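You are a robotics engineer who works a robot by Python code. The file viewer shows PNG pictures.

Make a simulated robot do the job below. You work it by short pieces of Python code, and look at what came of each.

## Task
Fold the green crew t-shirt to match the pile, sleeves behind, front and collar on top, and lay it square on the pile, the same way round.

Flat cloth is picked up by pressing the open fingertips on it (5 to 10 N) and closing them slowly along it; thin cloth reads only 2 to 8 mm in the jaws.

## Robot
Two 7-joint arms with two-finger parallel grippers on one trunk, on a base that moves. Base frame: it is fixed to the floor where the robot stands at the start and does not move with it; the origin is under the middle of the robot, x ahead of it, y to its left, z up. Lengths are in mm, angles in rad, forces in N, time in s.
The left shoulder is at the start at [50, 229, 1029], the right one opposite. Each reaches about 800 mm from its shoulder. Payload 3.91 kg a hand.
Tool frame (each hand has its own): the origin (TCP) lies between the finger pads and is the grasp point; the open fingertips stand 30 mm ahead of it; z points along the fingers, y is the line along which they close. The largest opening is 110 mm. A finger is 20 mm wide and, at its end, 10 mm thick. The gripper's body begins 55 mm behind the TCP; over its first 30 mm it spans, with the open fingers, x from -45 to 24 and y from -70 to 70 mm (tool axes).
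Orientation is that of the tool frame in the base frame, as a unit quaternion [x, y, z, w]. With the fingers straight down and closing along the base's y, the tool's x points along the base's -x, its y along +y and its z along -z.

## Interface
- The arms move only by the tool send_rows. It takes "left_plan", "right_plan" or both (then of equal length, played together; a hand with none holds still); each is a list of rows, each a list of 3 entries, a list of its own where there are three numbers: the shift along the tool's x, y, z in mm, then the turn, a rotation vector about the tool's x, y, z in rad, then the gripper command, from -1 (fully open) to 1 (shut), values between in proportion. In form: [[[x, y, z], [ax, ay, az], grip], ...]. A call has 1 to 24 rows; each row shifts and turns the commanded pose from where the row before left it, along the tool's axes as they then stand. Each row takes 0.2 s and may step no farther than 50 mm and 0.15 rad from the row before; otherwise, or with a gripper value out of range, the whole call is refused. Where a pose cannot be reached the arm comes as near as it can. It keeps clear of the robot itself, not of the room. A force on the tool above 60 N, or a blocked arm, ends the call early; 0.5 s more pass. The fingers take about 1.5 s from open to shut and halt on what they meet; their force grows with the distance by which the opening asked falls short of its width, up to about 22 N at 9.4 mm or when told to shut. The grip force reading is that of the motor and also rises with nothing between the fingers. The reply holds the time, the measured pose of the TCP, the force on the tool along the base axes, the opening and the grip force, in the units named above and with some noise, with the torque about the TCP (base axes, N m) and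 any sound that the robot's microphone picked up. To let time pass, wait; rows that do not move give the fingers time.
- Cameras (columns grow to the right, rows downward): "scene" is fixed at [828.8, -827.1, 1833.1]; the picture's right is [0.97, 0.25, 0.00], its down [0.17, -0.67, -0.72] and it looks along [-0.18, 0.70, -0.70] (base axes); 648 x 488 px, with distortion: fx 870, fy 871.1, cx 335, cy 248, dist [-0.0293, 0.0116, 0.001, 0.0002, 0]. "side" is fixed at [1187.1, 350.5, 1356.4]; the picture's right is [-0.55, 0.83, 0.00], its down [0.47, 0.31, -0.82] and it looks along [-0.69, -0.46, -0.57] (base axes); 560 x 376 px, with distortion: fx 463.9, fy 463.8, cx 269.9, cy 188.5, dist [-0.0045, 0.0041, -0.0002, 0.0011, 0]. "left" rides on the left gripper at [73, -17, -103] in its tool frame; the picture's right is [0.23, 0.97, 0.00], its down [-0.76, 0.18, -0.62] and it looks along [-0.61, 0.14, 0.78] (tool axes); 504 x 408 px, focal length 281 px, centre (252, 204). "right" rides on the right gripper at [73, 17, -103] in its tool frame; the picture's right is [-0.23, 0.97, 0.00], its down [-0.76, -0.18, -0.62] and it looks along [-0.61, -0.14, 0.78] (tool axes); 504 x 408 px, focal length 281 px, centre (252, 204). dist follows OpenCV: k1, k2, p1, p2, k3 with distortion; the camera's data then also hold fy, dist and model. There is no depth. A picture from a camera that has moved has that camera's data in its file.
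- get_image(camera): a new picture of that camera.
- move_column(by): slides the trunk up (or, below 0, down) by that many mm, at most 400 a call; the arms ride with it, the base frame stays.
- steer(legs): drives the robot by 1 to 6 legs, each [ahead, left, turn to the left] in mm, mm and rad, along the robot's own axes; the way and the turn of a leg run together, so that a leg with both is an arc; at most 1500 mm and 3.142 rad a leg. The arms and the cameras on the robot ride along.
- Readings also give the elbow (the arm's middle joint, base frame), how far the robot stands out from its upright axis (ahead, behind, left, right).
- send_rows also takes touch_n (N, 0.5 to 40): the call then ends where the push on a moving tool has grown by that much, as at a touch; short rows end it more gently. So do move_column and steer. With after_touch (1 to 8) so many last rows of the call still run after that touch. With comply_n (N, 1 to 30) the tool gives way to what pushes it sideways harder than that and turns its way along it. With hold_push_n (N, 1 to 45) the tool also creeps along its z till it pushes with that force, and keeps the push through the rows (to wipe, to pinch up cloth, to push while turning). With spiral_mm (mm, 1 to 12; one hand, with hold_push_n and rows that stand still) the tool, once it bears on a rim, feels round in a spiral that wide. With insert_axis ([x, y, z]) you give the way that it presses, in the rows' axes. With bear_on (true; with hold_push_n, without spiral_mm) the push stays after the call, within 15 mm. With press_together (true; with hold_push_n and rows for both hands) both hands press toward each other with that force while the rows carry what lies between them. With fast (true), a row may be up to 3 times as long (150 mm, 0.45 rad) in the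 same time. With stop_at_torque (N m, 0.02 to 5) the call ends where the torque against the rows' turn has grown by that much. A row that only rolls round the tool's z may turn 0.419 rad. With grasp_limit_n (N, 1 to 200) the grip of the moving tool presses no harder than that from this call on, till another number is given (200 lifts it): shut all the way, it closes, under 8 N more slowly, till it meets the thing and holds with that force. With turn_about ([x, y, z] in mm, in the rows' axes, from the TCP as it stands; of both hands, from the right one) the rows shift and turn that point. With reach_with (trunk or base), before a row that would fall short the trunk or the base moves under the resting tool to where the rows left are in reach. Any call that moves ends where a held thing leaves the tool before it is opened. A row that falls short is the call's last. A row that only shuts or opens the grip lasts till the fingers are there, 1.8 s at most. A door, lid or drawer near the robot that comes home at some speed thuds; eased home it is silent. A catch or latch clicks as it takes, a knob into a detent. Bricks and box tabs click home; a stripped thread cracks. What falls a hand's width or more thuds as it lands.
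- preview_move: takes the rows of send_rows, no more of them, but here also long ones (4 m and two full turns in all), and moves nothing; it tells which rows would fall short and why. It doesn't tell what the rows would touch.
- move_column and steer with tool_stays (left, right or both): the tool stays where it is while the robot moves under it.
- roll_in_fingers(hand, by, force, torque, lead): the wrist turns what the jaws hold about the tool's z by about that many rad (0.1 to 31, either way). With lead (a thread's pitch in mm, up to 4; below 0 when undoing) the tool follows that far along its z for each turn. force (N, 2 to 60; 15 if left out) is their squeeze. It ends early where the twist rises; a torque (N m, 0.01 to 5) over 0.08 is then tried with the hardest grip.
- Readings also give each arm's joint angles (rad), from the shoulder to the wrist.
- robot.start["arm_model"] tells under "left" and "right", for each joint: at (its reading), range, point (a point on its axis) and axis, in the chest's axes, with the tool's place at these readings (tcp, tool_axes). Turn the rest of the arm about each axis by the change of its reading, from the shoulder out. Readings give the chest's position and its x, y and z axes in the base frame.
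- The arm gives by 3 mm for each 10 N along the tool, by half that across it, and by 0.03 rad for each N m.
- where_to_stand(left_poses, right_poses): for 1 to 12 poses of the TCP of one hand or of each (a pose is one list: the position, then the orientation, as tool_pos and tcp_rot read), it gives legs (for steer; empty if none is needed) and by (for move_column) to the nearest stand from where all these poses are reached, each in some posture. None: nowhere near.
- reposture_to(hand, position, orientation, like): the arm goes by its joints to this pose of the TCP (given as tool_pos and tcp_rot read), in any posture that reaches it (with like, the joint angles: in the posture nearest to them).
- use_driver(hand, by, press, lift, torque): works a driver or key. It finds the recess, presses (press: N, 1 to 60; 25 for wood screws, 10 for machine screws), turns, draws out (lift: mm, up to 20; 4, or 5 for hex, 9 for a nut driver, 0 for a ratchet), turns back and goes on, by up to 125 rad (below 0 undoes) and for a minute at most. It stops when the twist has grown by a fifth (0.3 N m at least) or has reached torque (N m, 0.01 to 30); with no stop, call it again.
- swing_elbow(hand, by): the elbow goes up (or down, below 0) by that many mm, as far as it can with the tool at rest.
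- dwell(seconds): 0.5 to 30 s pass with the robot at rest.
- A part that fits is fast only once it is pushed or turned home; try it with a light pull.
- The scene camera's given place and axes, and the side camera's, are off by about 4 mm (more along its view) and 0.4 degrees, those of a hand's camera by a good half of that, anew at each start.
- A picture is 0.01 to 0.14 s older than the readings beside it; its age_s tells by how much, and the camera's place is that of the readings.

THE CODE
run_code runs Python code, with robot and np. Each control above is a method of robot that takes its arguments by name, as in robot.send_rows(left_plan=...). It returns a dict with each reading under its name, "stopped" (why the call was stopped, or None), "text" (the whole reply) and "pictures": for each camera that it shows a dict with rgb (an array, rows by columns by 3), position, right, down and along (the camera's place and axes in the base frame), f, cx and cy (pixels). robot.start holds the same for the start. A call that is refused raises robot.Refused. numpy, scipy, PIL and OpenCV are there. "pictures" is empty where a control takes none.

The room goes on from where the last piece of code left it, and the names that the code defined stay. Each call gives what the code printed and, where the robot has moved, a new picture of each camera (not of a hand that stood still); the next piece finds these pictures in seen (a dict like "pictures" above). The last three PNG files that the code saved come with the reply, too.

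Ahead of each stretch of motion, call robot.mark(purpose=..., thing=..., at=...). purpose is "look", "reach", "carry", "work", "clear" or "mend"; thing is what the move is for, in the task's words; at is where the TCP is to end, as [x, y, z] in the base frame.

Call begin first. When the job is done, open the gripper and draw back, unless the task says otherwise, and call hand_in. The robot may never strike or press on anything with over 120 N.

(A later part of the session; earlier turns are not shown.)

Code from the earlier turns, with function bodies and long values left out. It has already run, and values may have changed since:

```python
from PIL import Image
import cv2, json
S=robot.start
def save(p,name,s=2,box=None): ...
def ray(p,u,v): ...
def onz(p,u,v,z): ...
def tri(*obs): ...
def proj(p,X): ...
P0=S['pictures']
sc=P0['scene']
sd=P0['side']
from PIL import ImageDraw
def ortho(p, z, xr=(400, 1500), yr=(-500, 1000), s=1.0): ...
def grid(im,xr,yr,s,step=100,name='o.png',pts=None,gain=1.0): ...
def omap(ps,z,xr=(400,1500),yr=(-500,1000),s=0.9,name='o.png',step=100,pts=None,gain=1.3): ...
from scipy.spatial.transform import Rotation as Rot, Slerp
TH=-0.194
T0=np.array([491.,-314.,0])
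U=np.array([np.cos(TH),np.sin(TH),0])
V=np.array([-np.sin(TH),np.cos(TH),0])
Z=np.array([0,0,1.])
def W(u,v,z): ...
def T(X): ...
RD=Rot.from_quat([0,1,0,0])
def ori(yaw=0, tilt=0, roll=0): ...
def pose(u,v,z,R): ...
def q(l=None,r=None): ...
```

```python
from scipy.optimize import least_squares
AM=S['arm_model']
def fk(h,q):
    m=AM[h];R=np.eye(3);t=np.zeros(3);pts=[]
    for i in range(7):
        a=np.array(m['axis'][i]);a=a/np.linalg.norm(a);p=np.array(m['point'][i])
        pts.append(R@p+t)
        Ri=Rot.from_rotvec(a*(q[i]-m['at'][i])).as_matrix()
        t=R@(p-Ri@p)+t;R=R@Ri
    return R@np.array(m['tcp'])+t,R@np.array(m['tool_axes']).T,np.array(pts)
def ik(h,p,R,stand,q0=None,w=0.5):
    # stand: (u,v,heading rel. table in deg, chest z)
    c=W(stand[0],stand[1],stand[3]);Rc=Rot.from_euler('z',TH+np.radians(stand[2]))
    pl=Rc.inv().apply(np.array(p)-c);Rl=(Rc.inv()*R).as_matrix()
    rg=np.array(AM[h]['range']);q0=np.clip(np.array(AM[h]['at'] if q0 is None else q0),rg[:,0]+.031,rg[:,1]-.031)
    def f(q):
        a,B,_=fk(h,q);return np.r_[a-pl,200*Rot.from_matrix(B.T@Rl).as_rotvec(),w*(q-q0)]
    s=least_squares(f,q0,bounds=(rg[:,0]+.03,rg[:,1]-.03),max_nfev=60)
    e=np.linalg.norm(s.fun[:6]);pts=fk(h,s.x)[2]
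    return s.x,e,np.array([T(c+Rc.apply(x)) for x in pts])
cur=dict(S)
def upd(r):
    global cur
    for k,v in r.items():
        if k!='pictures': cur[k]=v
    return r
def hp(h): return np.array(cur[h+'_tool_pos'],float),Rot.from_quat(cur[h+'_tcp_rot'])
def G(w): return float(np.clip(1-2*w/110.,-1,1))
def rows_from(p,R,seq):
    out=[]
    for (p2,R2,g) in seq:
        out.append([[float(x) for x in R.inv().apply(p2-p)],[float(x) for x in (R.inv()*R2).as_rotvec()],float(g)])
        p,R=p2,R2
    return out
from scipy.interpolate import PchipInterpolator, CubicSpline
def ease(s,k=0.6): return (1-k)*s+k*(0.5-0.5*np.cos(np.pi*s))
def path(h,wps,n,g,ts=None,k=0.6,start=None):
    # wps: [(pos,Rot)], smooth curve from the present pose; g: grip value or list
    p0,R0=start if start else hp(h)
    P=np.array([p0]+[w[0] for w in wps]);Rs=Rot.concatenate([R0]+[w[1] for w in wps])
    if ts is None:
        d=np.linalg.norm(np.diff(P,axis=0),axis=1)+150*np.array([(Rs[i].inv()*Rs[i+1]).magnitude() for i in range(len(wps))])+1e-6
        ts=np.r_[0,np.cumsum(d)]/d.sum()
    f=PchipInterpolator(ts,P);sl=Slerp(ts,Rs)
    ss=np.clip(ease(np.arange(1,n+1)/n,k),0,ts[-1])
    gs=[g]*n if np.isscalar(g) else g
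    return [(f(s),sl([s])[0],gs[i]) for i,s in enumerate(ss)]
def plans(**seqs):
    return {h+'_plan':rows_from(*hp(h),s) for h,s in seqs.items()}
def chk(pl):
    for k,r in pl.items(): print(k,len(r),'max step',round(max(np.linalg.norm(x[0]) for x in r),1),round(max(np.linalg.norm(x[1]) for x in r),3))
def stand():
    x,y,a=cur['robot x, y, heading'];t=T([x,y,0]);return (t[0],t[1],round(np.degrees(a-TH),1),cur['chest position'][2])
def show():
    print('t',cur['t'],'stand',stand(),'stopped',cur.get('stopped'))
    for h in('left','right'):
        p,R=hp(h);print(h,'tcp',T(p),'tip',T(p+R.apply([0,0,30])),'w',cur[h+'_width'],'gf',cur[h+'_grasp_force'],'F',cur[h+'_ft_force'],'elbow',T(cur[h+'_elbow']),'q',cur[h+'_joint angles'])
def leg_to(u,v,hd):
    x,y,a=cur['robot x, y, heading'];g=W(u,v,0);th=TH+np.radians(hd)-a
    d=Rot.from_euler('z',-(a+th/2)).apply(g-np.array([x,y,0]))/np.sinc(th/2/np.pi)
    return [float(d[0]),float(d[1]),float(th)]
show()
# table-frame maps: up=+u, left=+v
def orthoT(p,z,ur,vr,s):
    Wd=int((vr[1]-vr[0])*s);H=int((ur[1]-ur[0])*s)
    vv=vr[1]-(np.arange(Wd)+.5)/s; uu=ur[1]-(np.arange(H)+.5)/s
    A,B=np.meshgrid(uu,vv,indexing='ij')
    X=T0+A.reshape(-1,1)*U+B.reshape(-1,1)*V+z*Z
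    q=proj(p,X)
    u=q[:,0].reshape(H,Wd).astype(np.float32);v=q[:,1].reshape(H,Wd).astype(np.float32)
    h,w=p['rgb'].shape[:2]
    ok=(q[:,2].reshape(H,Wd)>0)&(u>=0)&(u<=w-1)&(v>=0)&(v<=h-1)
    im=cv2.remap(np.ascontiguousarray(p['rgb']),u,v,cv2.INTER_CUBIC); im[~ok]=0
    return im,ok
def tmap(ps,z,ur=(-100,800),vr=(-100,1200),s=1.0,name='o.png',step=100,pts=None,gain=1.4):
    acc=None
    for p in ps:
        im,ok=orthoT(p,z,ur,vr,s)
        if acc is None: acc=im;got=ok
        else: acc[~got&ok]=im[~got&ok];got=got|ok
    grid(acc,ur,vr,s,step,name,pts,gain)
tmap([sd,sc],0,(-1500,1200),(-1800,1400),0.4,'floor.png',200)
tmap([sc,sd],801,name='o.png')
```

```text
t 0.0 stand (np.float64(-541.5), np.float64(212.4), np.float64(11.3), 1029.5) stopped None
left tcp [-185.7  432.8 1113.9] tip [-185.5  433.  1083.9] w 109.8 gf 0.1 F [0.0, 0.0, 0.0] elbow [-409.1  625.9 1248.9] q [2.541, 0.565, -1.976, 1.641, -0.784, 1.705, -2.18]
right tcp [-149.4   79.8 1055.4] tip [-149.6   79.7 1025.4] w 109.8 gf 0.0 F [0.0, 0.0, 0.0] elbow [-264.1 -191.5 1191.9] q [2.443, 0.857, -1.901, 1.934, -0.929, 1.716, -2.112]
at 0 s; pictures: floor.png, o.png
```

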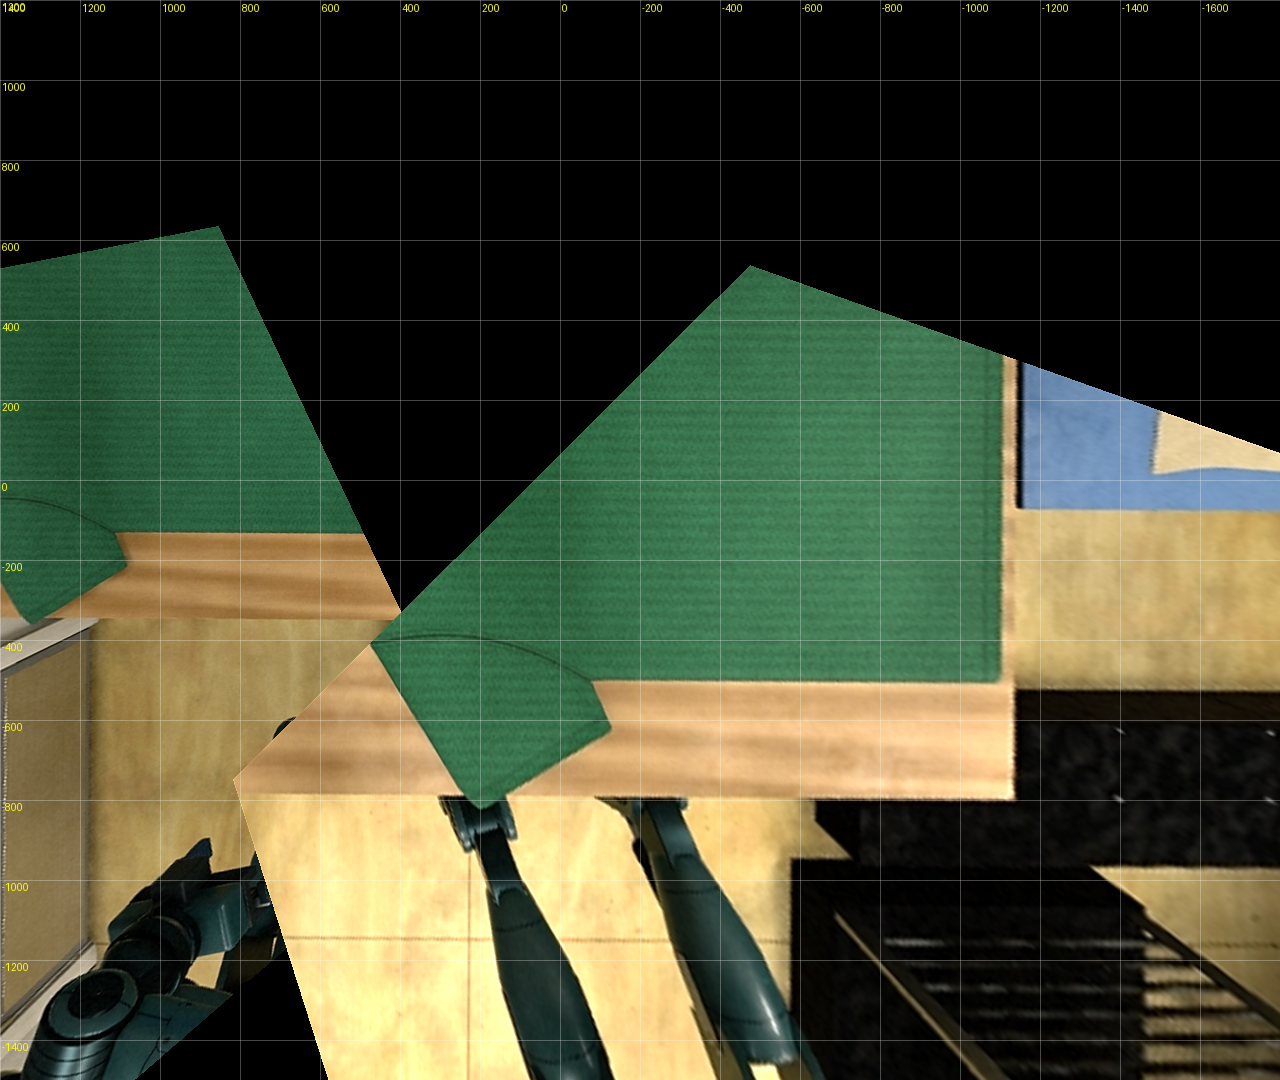

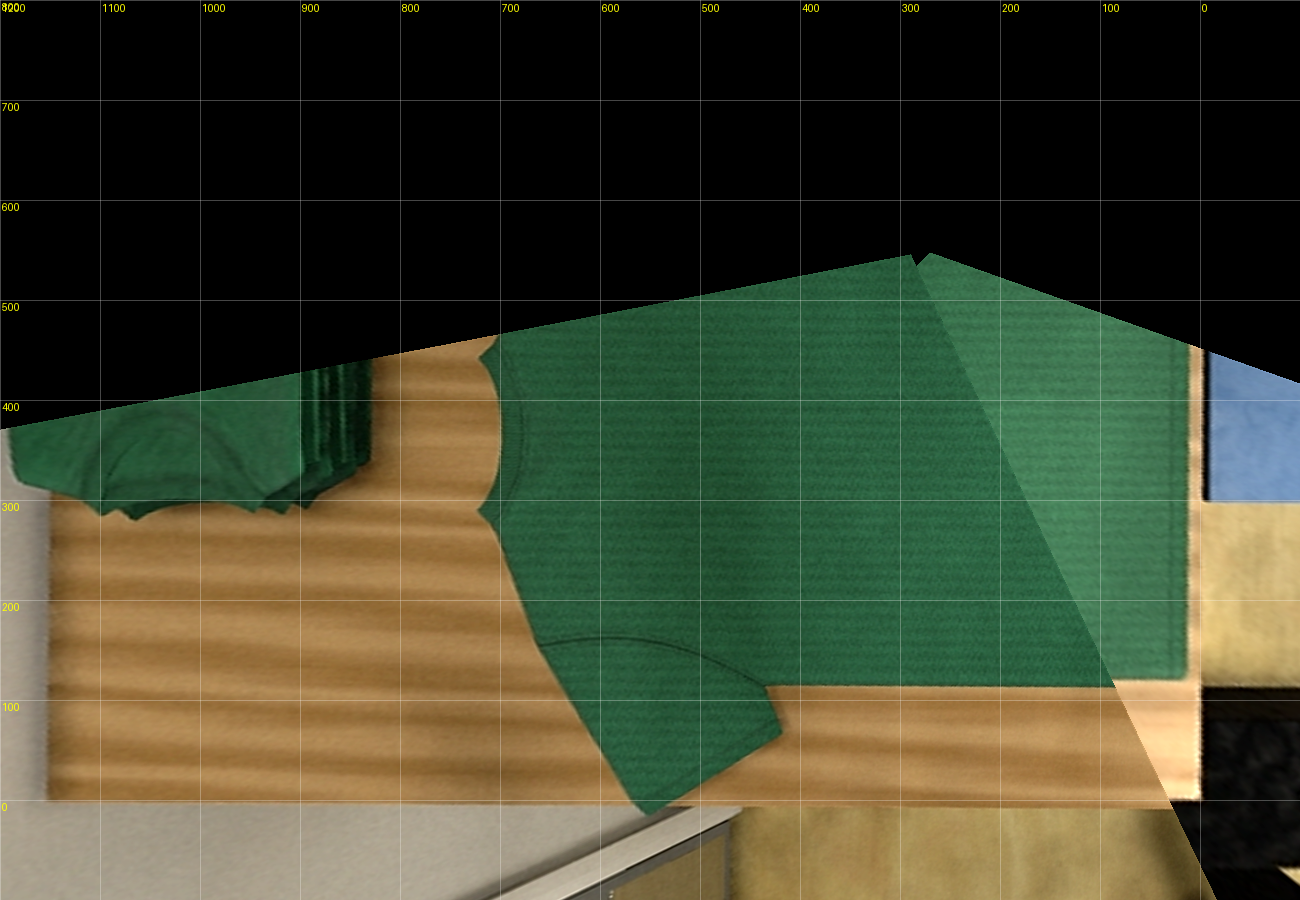

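```python
def camrel(h):
    p=P0[h];t=np.array(S[h+'_tool_pos']);R=Rot.from_quat(S[h+'_tcp_rot'])
    return {k:(R.inv().apply(np.array(p[k])-t) if k=='position' else R.inv().apply(p[k])) for k in('position','right','down','along')}
CR={h:camrel(h) for h in('left','right')}
def vcam(h,p,R):
    c={k:R.apply(v) for k,v in CR[h].items()};c['position']=c['position']+p;c.update(f=280.6,cx=252,cy=204);return c
pile=[W(u,v,855) for u,v in((290,830),(290,1110),(680,830),(680,1110))]+[W(u,v,800) for u,v in((750,555),(800,800))]
for (u,v,z,yaw,tl) in((100,560,1180,20,35),(120,580,1200,15,35),(130,560,1200,10,38)):
    R=ori(yaw,tl);c=vcam('left',W(u,v,z),R)
    qq,e,pts=ik('left',W(u,v,z),R,(-390,280,0,1029.5))
    print(T(c['position']),proj(c,pile)[:,:2].round().tolist(),qq.round(2),round(e,1))
for h,u,v,z,tl in (('left',45,510,830,20),('left',-150,510,870,20),('left',225,510,840,-20),('left',225,510,840,0),('right',135,45,830,20),('right',-55,45,870,20),('right',130,45,840,-20),('right',130,45,840,-35)):
    for st in((-390,280,0,1029.5),(-340,280,0,1029.5)):
        qq,e,pts=ik(h,W(u,v,z),ori(0,tl),st);print(h,u,tl,st[0],qq.round(2),round(e,1),pts[3])
print(leg_to(-390,280,0))
```

```text
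[  -5.6  505.1 1222.1] [[349.0, 89.0], [435.0, 145.0], [244.0, 160.0], [315.0, 187.0], [149.0, 118.0], [221.0, 154.0]] [ 2.69  0.73 -2.14  1.59 -1.32  1.52 -2.12] 0.0
[  10.   534.5 1242.1] [[367.0, 64.0], [467.0, 123.0], [261.0, 152.0], [336.0, 179.0], [165.0, 113.0], [238.0, 148.0]] [ 2.67  0.72 -2.13  1.45 -1.3   1.51 -2.32] 0.0
[  14.4  523.9 1235.9] [[406.0, 46.0], [520.0, 103.0], [290.0, 142.0], [369.0, 167.0], [194.0, 107.0], [266.0, 139.0]] [ 2.65  0.72 -2.1   1.47 -1.31  1.43 -2.35] 0.0
left 45 20 -390 [ 2.1   0.94 -2.27  2.17 -1.81  1.06 -1.89] 0.0 [-164.8  750.3 1116.6]
left 45 20 -340 [ 2.12  1.04 -2.27  2.36 -1.89  1.13 -1.79] 0.0 [-137.8  768.5 1106.8]
left -150 20 -390 [ 2.61  0.99 -2.54  2.48 -1.33  1.15 -1.94] 79.0 [-234.7  761.1 1177.3]
left -150 20 -340 [ 2.65  0.99 -2.54  2.48 -1.18  1.21 -2.  ] 114.9 [-190.6  762.4 1179.1]
left 225 -20 -390 [ 1.55  0.14 -1.53  0.29 -1.57  1.86 -2.97] 15.7 [ -30.4  534.  1024.5]
left 225 -20 -340 [ 1.76  0.32 -2.16  0.77 -0.94  1.68 -2.81] 0.0 [   6.1  591.3 1074.9]
left 225 0 -390 [ 1.82  0.38 -2.18  0.91 -1.06  1.33 -2.74] 0.0 [ -52.3  608.2 1091.9]
left 225 0 -340 [ 1.93  0.52 -2.21  1.27 -1.12  1.25 -2.57] 0.0 [ -26.9  650.1 1115.3]
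right 135 20 -390 [ 1.95  0.81 -2.14  1.8  -1.69  1.03 -2.13] 0.0 [-126.3 -162.1 1103.2]
right 135 20 -340 [ 1.98  0.92 -2.15  2.01 -1.78  1.08 -2.01] 0.0 [-100.6 -184.9 1100.2]
right -55 20 -390 [ 2.09  1.19 -2.03  2.48 -1.74  1.35 -1.85] 10.5 [-221.8 -230.5 1087. ]
right -55 20 -340 [ 1.98  1.22 -1.86  2.48 -1.59  1.45 -1.89] 46.7 [-174.1 -233.9 1073.3]
right 130 -20 -390 [ 1.8   0.52 -2.06  1.14 -1.05  1.63 -2.63] 0.0 [ -67.1  -86.9 1084.2]
right 130 -20 -340 [ 1.87  0.65 -2.09  1.44 -1.06  1.56 -2.49] 0.0 [ -41.7 -123.1 1096.9]
right 130 -35 -390 [ 1.68  0.35 -2.03  0.77 -0.97  1.93 -2.77] 0.0 [ -43.8  -39.7 1052.7]
right 130 -35 -340 [ 1.77  0.53 -2.06  1.17 -0.94  1.81 -2.59] 0.0 [ -17.4  -91.2 1073.8]
[157.67310072547517, 52.4678632859334, -0.197]
at 0 s; pictures: none, as the robot has not moved
```

```python
robot.mark(purpose='reach',thing='green crew t-shirt',at=list(map(float,W(135,50,960))))
r=upd(robot.steer(legs=[leg_to(-430,270,0)]));show()
robot.mark(purpose='look',thing='pile',at=list(map(float,W(110,570,1190))))
n=10
pl=plans(left=path('left',[(W(110,570,1190),ori(18,35))],n,-1),
         right=path('right',[(W(110,55,990),ori(0,10))],n,list(np.linspace(-0.9,-0.3,n))))
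chk(pl);print(robot.preview_move(**pl)['text'])
```

```text
t 1.5 stand (np.float64(-435.1), np.float64(269.1), np.float64(-0.3), 1029.3) stopped None
left tcp [ -40.5  413.2 1114.1] tip [ -40.2  413.4 1084.1] w 109.8 gf 0.1 F [0.2, 0.2, -0.1] elbow [-222.1  647.4 1248.8] q [2.541, 0.565, -1.976, 1.641, -0.784, 1.705, -2.18]
right tcp [ -75.4   60.  1055.4] tip [ -75.6   60.  1025.4] w 109.8 gf 0.0 F [-0.1, 0.1, -0.3] elbow [-242.4 -183.1 1192. ] q [2.443, 0.857, -1.901, 1.934, -0.929, 1.716, -2.112]
left_plan 10 max step 30.5 0.09
right_plan 10 max step 26.1 0.024
every row is in reach
at 2 s; pictures: scene, right, left, side
```

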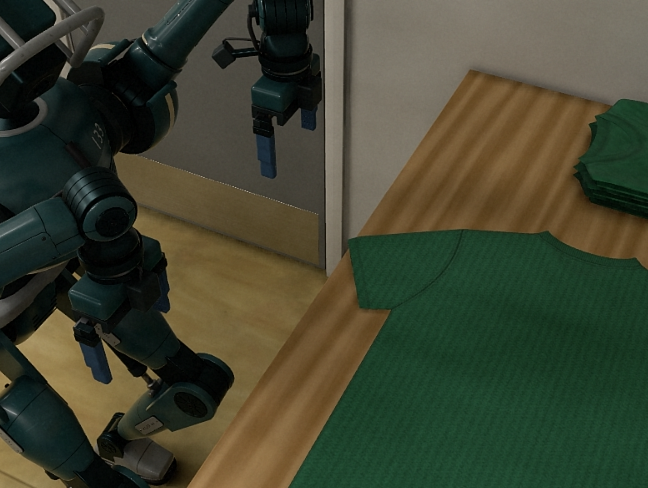

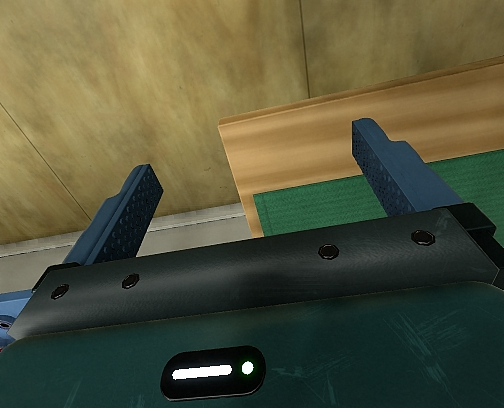

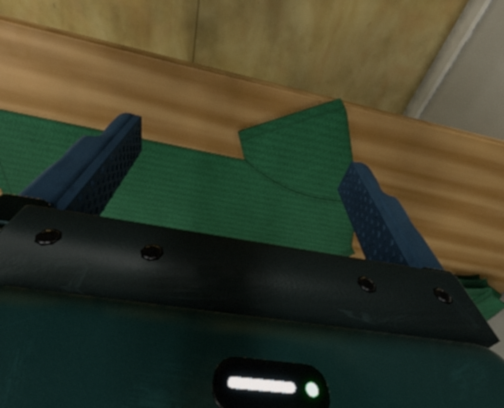

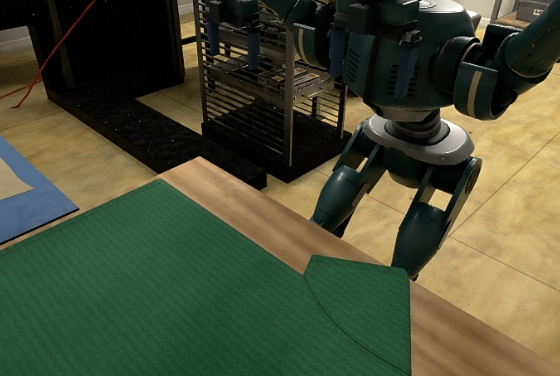

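```python
P1=dict(seen)
r=upd(robot.send_rows(**pl));show()
P2={c:robot.get_image(camera=c)['pictures'][c] for c in('left','right','scene','side')}
save(P2['left'],'a.png',3)
tmap([P2['left']],801,ur=(-100,1000),name='o.png')
```

```text
t 4.1 stand (np.float64(-432.5), np.float64(266.7), np.float64(-0.4), 1029.6) stopped None
left tcp [ 110.2  569.6 1189.3] tip [ 126.5  574.8 1164.7] w 109.8 gf 0.0 F [-0.2, -0.2, -0.1] elbow [-238.7  675.6 1239.9] q [2.587, 0.668, -2.135, 1.346, -1.33, 1.477, -2.309]
right tcp [110.2  54.  990.2] tip [115.3  54.  960.6] w 71.1 gf 0.0 F [0.2, -0.1, -0.1] elbow [-161.3 -128.5 1163.9] q [2.14, 0.625, -1.981, 1.435, -1.229, 1.456, -2.421]
at 4 s; pictures: scene, right, left, side, a.png, o.png
```

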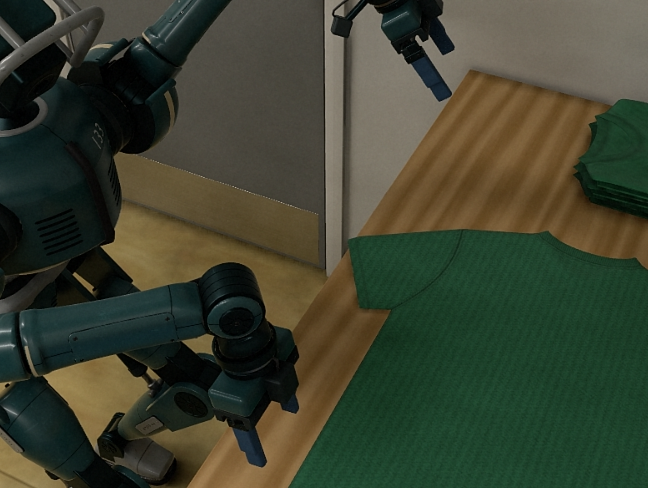

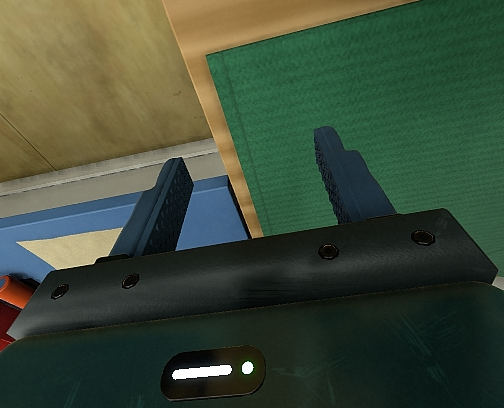

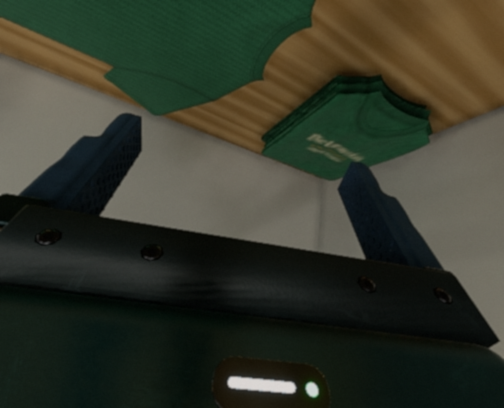

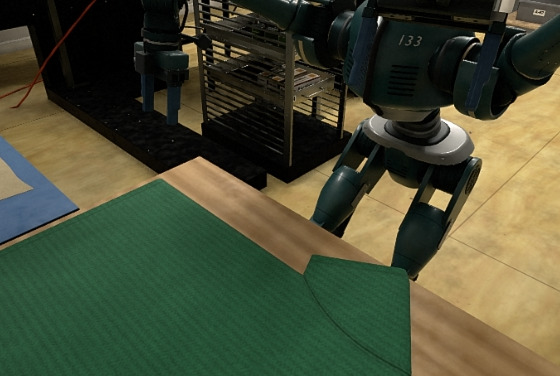

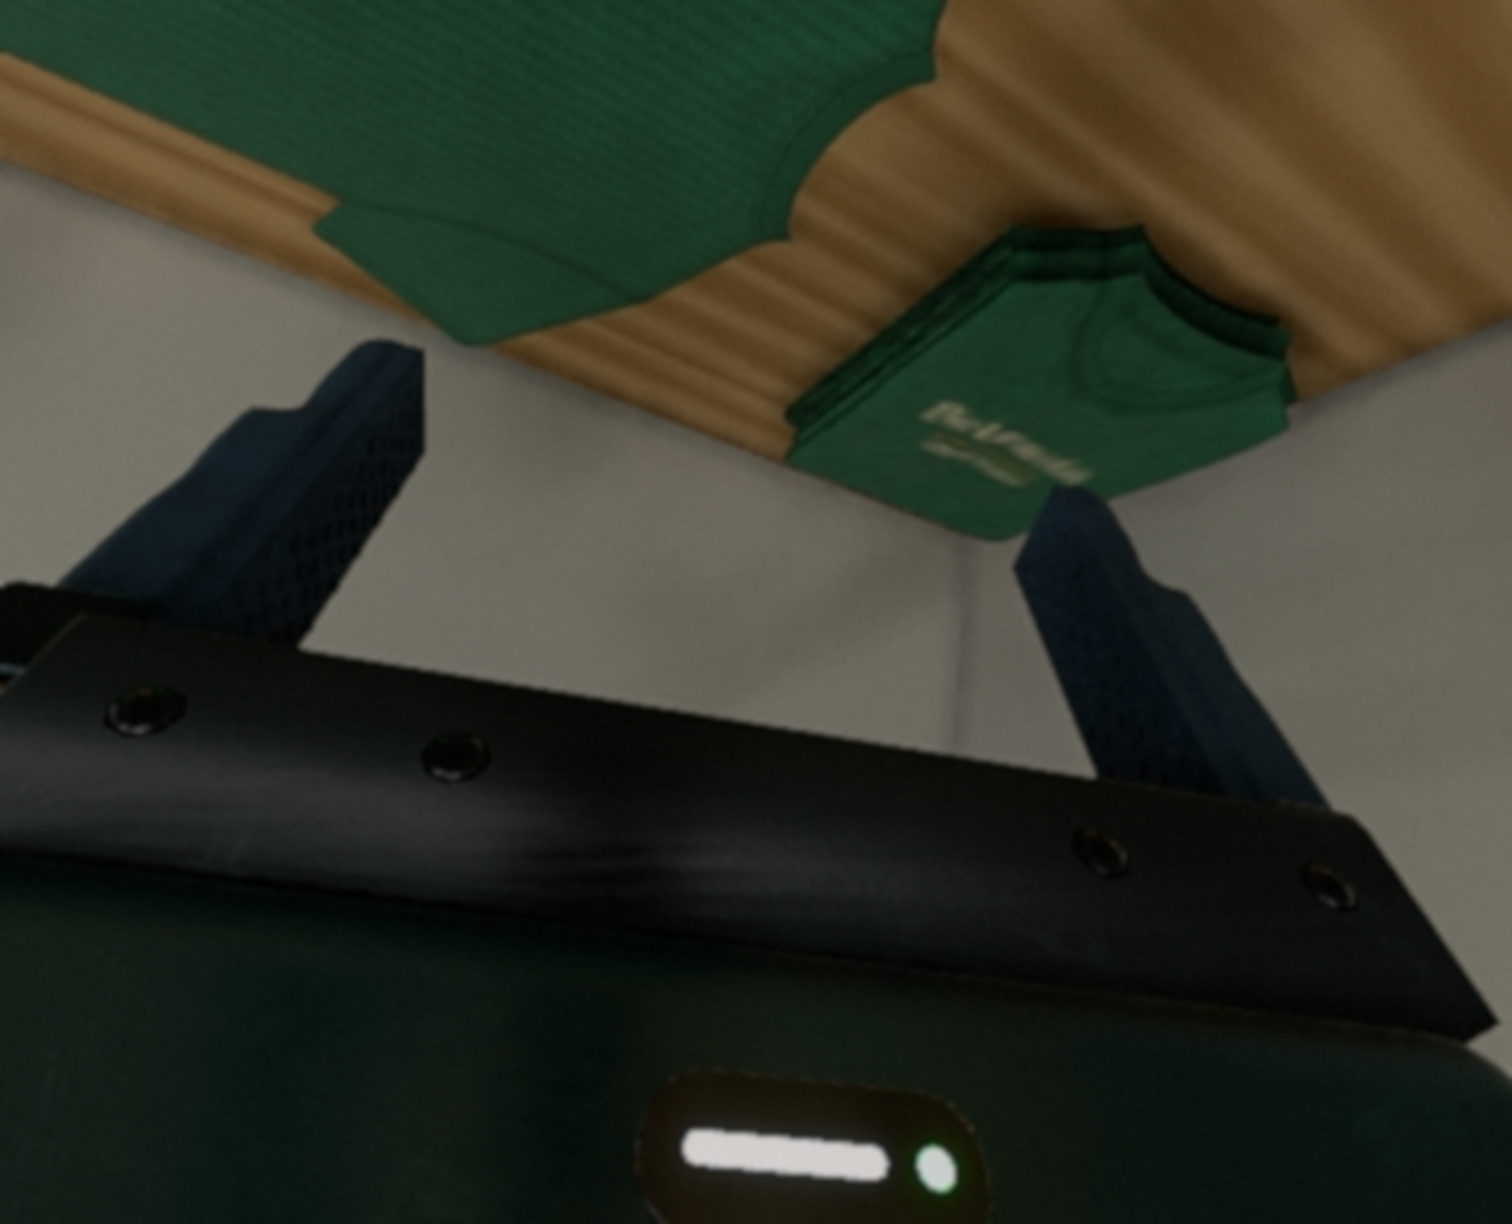

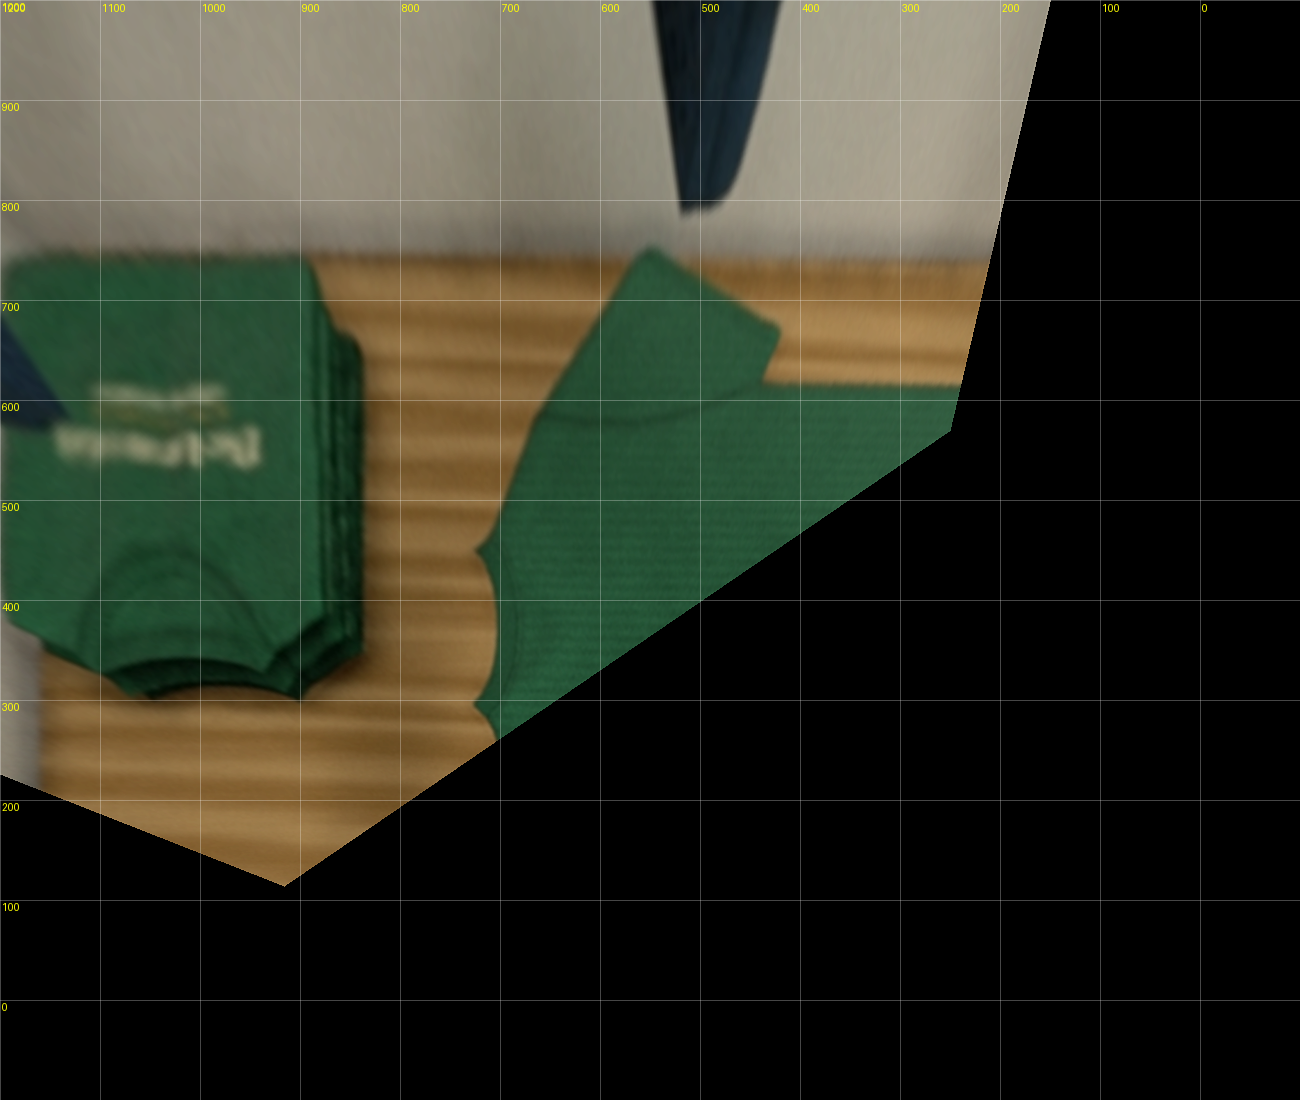

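```python
def avg(c,n=6):
    ps=[robot.get_image(camera=c)['pictures'][c] for i in range(n)]
    p=dict(ps[-1]);p['rgb']=np.mean([x['rgb'].astype(float) for x in ps],0).round().astype(np.uint8);return p
AL=avg('left');ASc=avg('scene');AR=avg('right');ASd=avg('side')
def zoom(p,box,s,name,gain=1.8,step=10):
    im=Image.fromarray(np.clip(p['rgb'].astype(float)*gain,0,255).astype(np.uint8)).crop(box)
    im=im.resize((im.width*s,im.height*s),Image.BICUBIC);d=ImageDraw.Draw(im,'RGBA')
    for x in range((box[0]//step+1)*step,box[2],step):
        c=(x-box[0]+.5)*s;d.line([(c,0),(c,im.height)],fill=(255,255,255,35));d.text((c+1,0),str(x),fill=(255,255,0))
    for y in range((box[1]//step+1)*step,box[3],step):
        c=(y-box[1]+.5)*s;d.line([(0,c),(im.width,c)],fill=(255,255,255,35));d.text((0,c+1),str(y),fill=(255,255,0))
    im.save(name)
zoom(AL,(250,60,445,195),7,'a.png',2.2)
zoom(ASc,(560,90,648,230),8,'b.png',2.2)
tmap([AL],849,ur=(250,750),vr=(750,1200),s=2,name='o.png',step=50,gain=2)
```

```text
at 4 s; pictures: a.png, b.png, o.png
```

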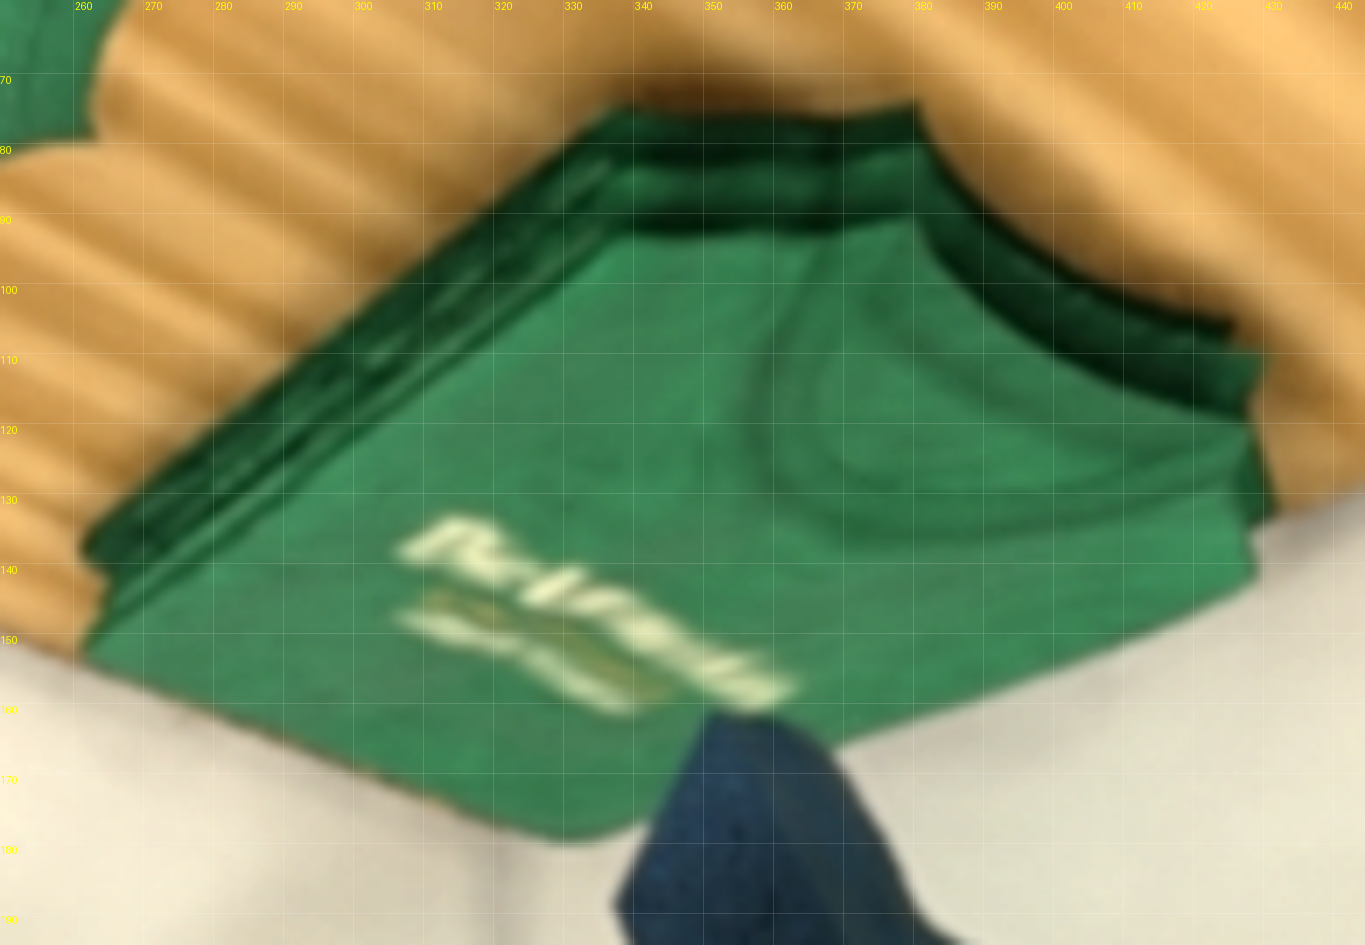

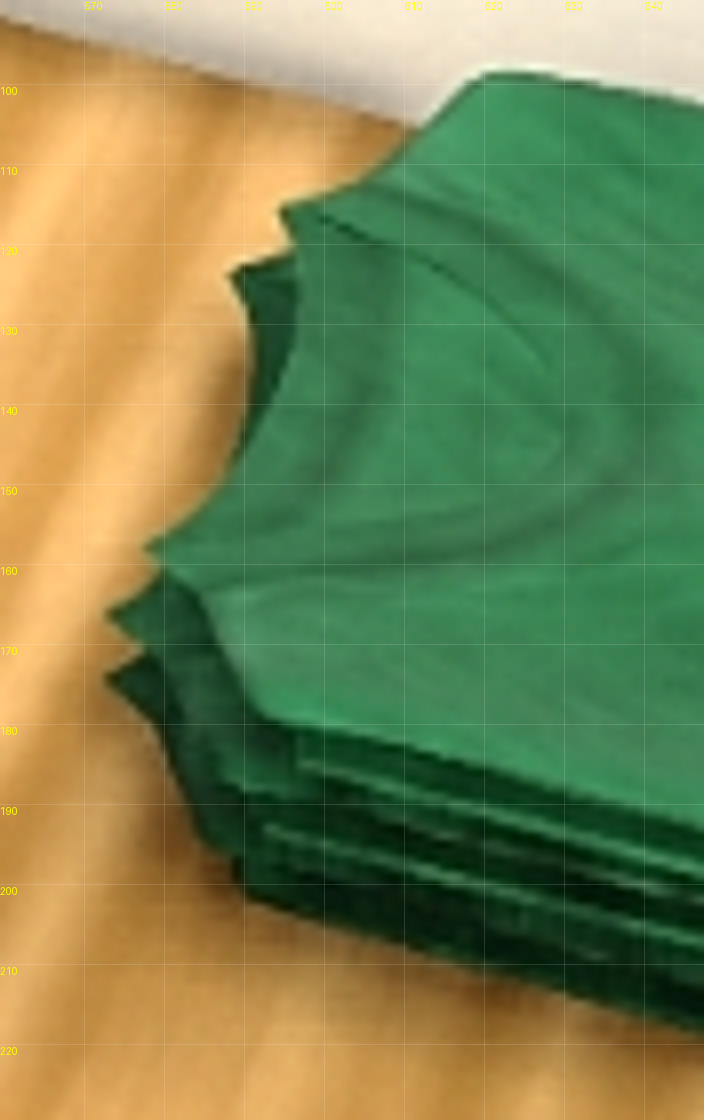

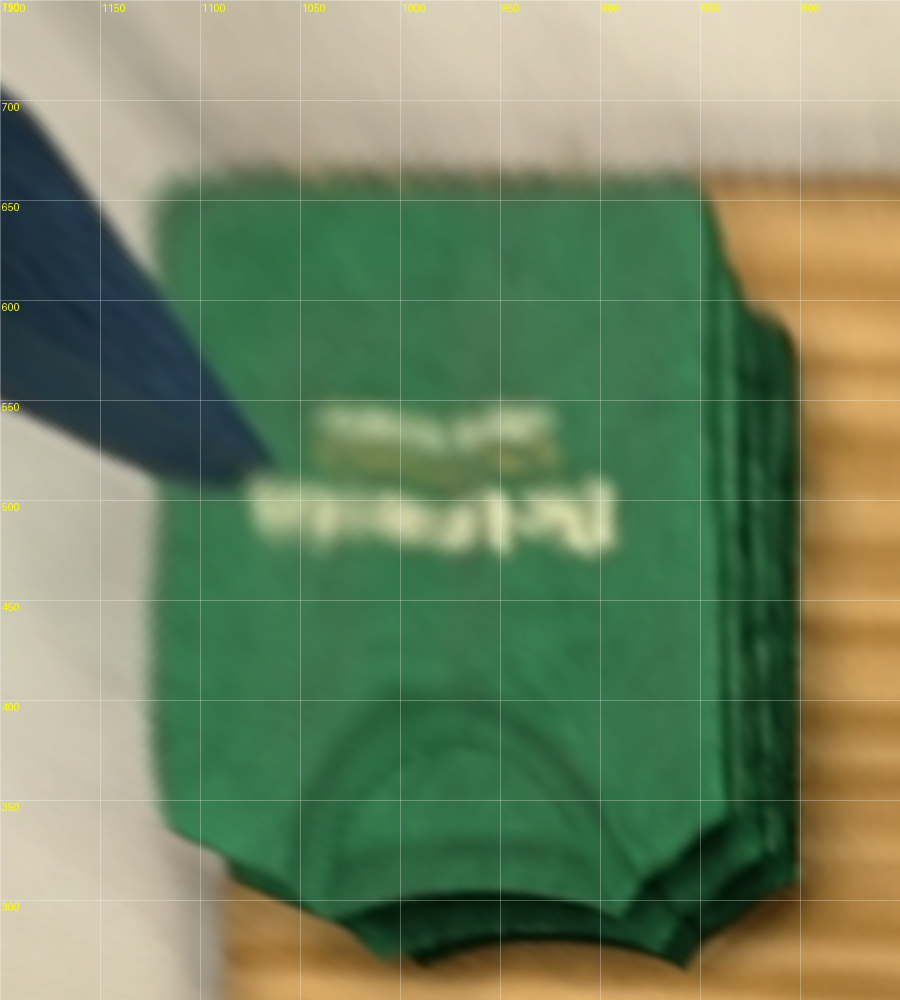

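```python
for n,a,b in(('cR',(380,90.5),(577.5,158)),('cL',(427.5,119.5),(594.3,115.3)),('shR',(337,93),(592,179)),('shL',(429,142),(620,98.5)),('cR bottom',(380.5,74),(572.3,174.3)),('shirt c1',(312,26),(548.5,231)),('shirt c2',(263.5,79.5),(636,258))):
    X,e=tri((AL,*a),(ASc,*b));print(n,T(X),e)
for z in (845,849,853):
    print(z,[T(onz(AL,*a,z))[:2].tolist() for a in((261,153),(331,180),(300,170),(337,93),(429,142),(380,90.5),(427.5,119.5))])
print('bottom',[T(onz(AL,*a,802))[:2].tolist() for a in((260.5,138),(336,74.5),(432,133))])
print('shirt by left',[T(onz(AL,*a,801))[:2].tolist() for a in((312,26),(263.5,79.5),(216,100),(157,116),(104.5,77),(113,67),(2,18))])
print('P1 left',[T(onz(P1['left'],*a,801))[:2].tolist() for a in((341,98),(238.5,131),(244,160),(2,109))])
print('right',[T(onz(AR,*a,801))[:2].tolist() for a in((206,55.5),(420,1),(263,235))])
print('P1 right',[T(onz(P1['right'],*a,801))[:2].tolist() for a in((253.5,194),(503,150),(218,122))])
tmap([AR],801,ur=(0,400),vr=(-100,400),s=2,name='o.png',step=50)
tmap([P1['left']],801,ur=(-100,400),vr=(200,800),s=2,name='o2.png',step=50)
```

```text
cR [293.2 892.2 843.7] [2.3, 2.3]
cL [ 289.9 1032.9  846.8] [1.4, 1.4]
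shR [333.  824.6 858.1] [2.1, 2.1]
shL [ 324.2 1094.1  859.2] [2.3, 2.3]
cR bottom [291.5 891.4 806.1] [3.3, 3.3]
shirt c1 [292.5 725.4 800.4] [2.6, 2.6]
shirt c2 [444.7 722.7 802. ] [2.9, 2.9]
845 [[661.4, 851.2], [660.8, 1123.3], [672.4, 1002.8], [346.6, 838.0], [338.2, 1120.6], [294.1, 894.0], [292.3, 1037.7]]
849 [[654.5, 847.8], [653.9, 1117.1], [665.4, 997.8], [343.1, 834.6], [334.8, 1114.3], [291.1, 890.1], [289.3, 1032.3]]
853 [[647.7, 844.3], [647.1, 1110.8], [658.5, 992.7], [339.5, 831.3], [331.3, 1108.1], [288.1, 886.2], [286.3, 1026.9]]
bottom [[656.0, 840.1], [347.9, 834.0], [348.5, 1154.2]]
shirt by left [[294.5, 727.5], [448.9, 725.8], [579.1, 668.1], [753.0, 558.3], [670.9, 421.6], [621.0, 437.6], [616.3, 241.4]]
P1 left [[-10.7, 555.4], [72.6, 419.9], [121.4, 439.0], [116.6, 70.5]]
right [[112.2, 18.1], [114.7, 205.9], [405.7, 12.4]]
P1 right [[105.7, 18.4], [112.6, 375.8], [-19.2, 0.0]]
at 4 s; pictures: o.png, o2.png
```

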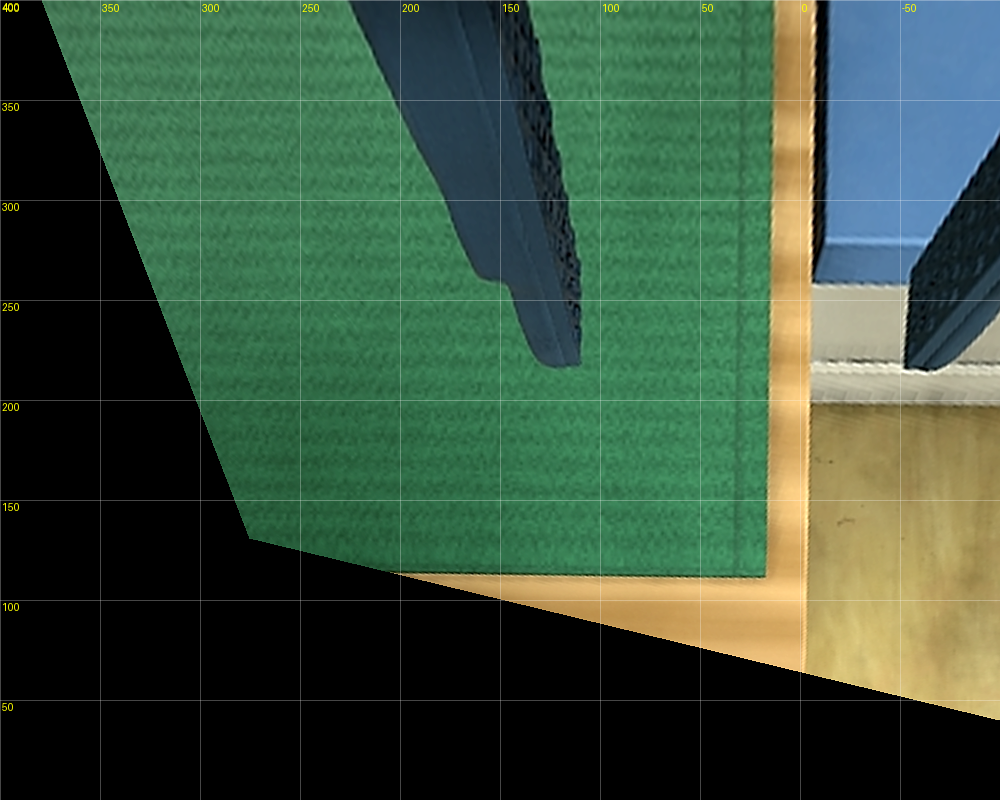

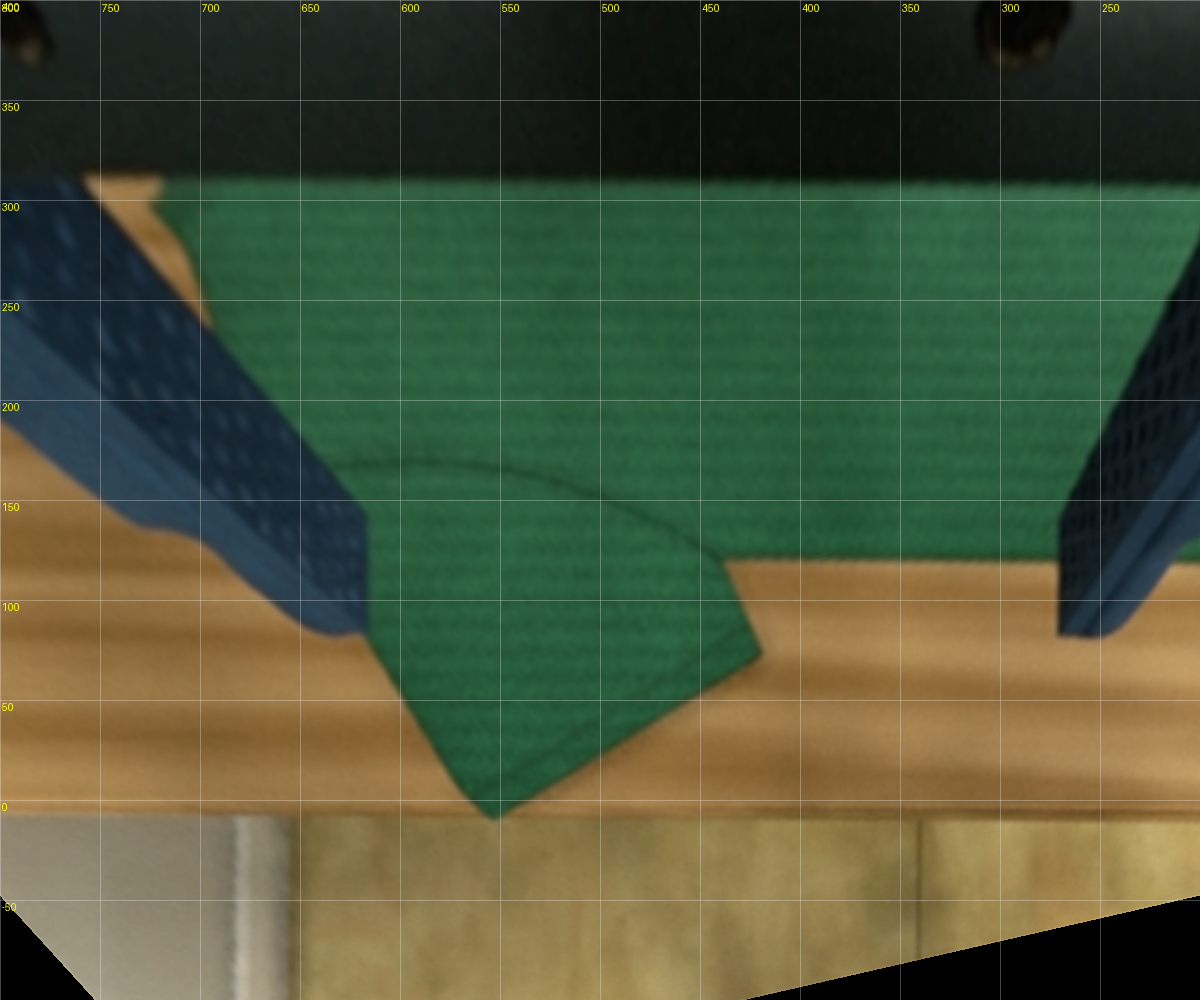

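```python
def tipw(u,v,z,R): return (W(u,v,z)-R.apply([0,0,30]),R)
def tip(h):
    p,R=hp(h);return T(p+R.apply([0,0,30]))
R0=ori(0,0)
robot.mark(purpose='reach',thing='near sleeve and hem corner of the green crew t-shirt',at=list(map(float,W(42,548,844))))
n=13
pl=plans(left=path('left',[tipw(52,550,900,ori(2,5)),tipw(42,548,814,R0)],n,list(np.linspace(-0.85,G(50),n-3))+[G(50)]*3),
         right=path('right',[tipw(126,54,860,ori(0,2)),tipw(127,54,814,R0)],n,list(np.linspace(-0.25,G(50),n-3))+[G(50)]*3))
chk(pl);t=robot.preview_move(**pl)['text'];print(t)
if 'every row' in t:
    r=upd(robot.send_rows(**pl));show()
```

```text
left_plan 13 max step 36.4 0.078
right_plan 13 max step 15.1 0.02
every row is in reach
t 7.2 stand (np.float64(-432.5), np.float64(266.7), np.float64(-0.4), 1029.3) stopped None
left tcp [ 41.4 549.  844.3] tip [ 41.4 549.2 814.3] w 50.2 gf 0.0 F [-0.3, 0.1, 0.3] elbow [-187.9  728.3 1105. ] q [1.995, 0.897, -2.135, 1.726, -1.344, 1.321, -2.407]
right tcp [127.2  54.5 844.9] tip [127.3  54.4 814.9] w 49.0 gf 0.1 F [-0.3, 0.3, 0.1] elbow [-120.  -105.1 1098.9] q [1.859, 0.538, -2.053, 1.288, -1.237, 1.332, -2.503]
at 7 s; pictures: scene, right, left, side
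```

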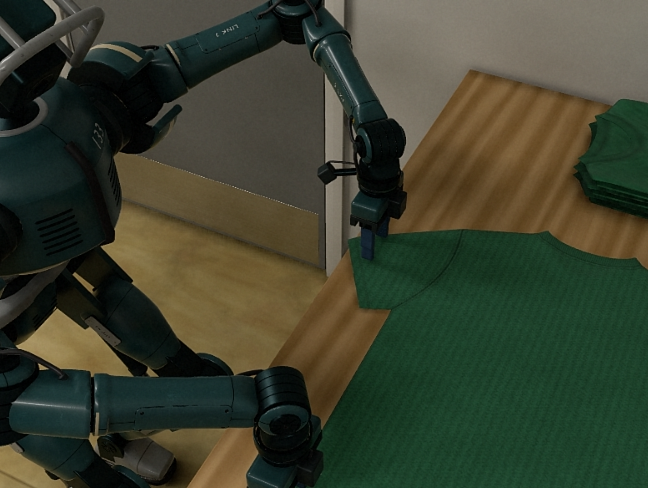

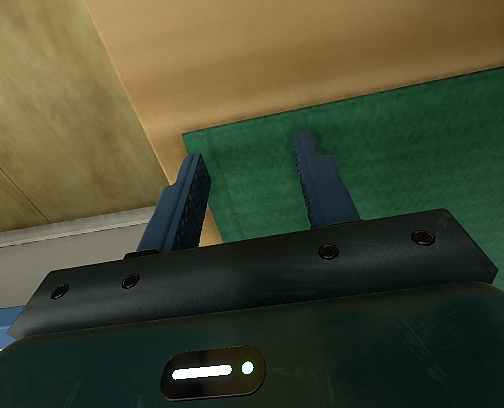

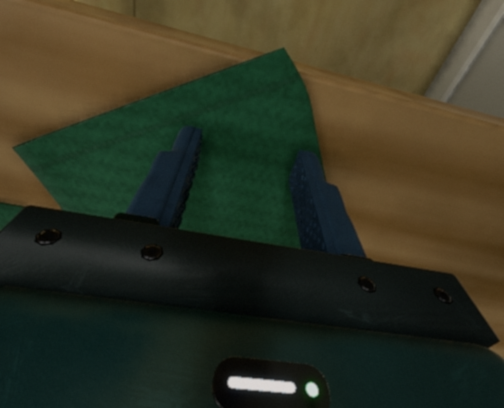

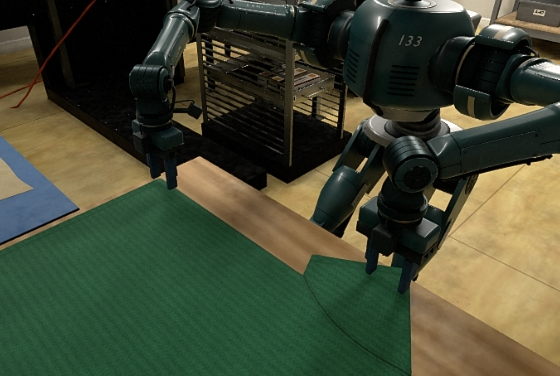

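```python
def foot(h,z=802,w=None):
    p,R=hp(h);w=cur[h+'_width'] if w is None else w
    out=[]
    for sy in(-1,1):
        for x in(-10,10):
            for y in(w/2,w/2+10):
                out.append(T(p+R.apply([x,sy*y,30])))
    return out
tmap([seen['right']],802,ur=(60,220),vr=(-30,150),s=5,name='a.png',step=20,pts=foot('right'))
tmap([seen['left']],802,ur=(-30,130),vr=(400,650),s=5,name='b.png',step=20,pts=foot('left'))
```

```text
at 7 s; pictures: a.png, b.png
```

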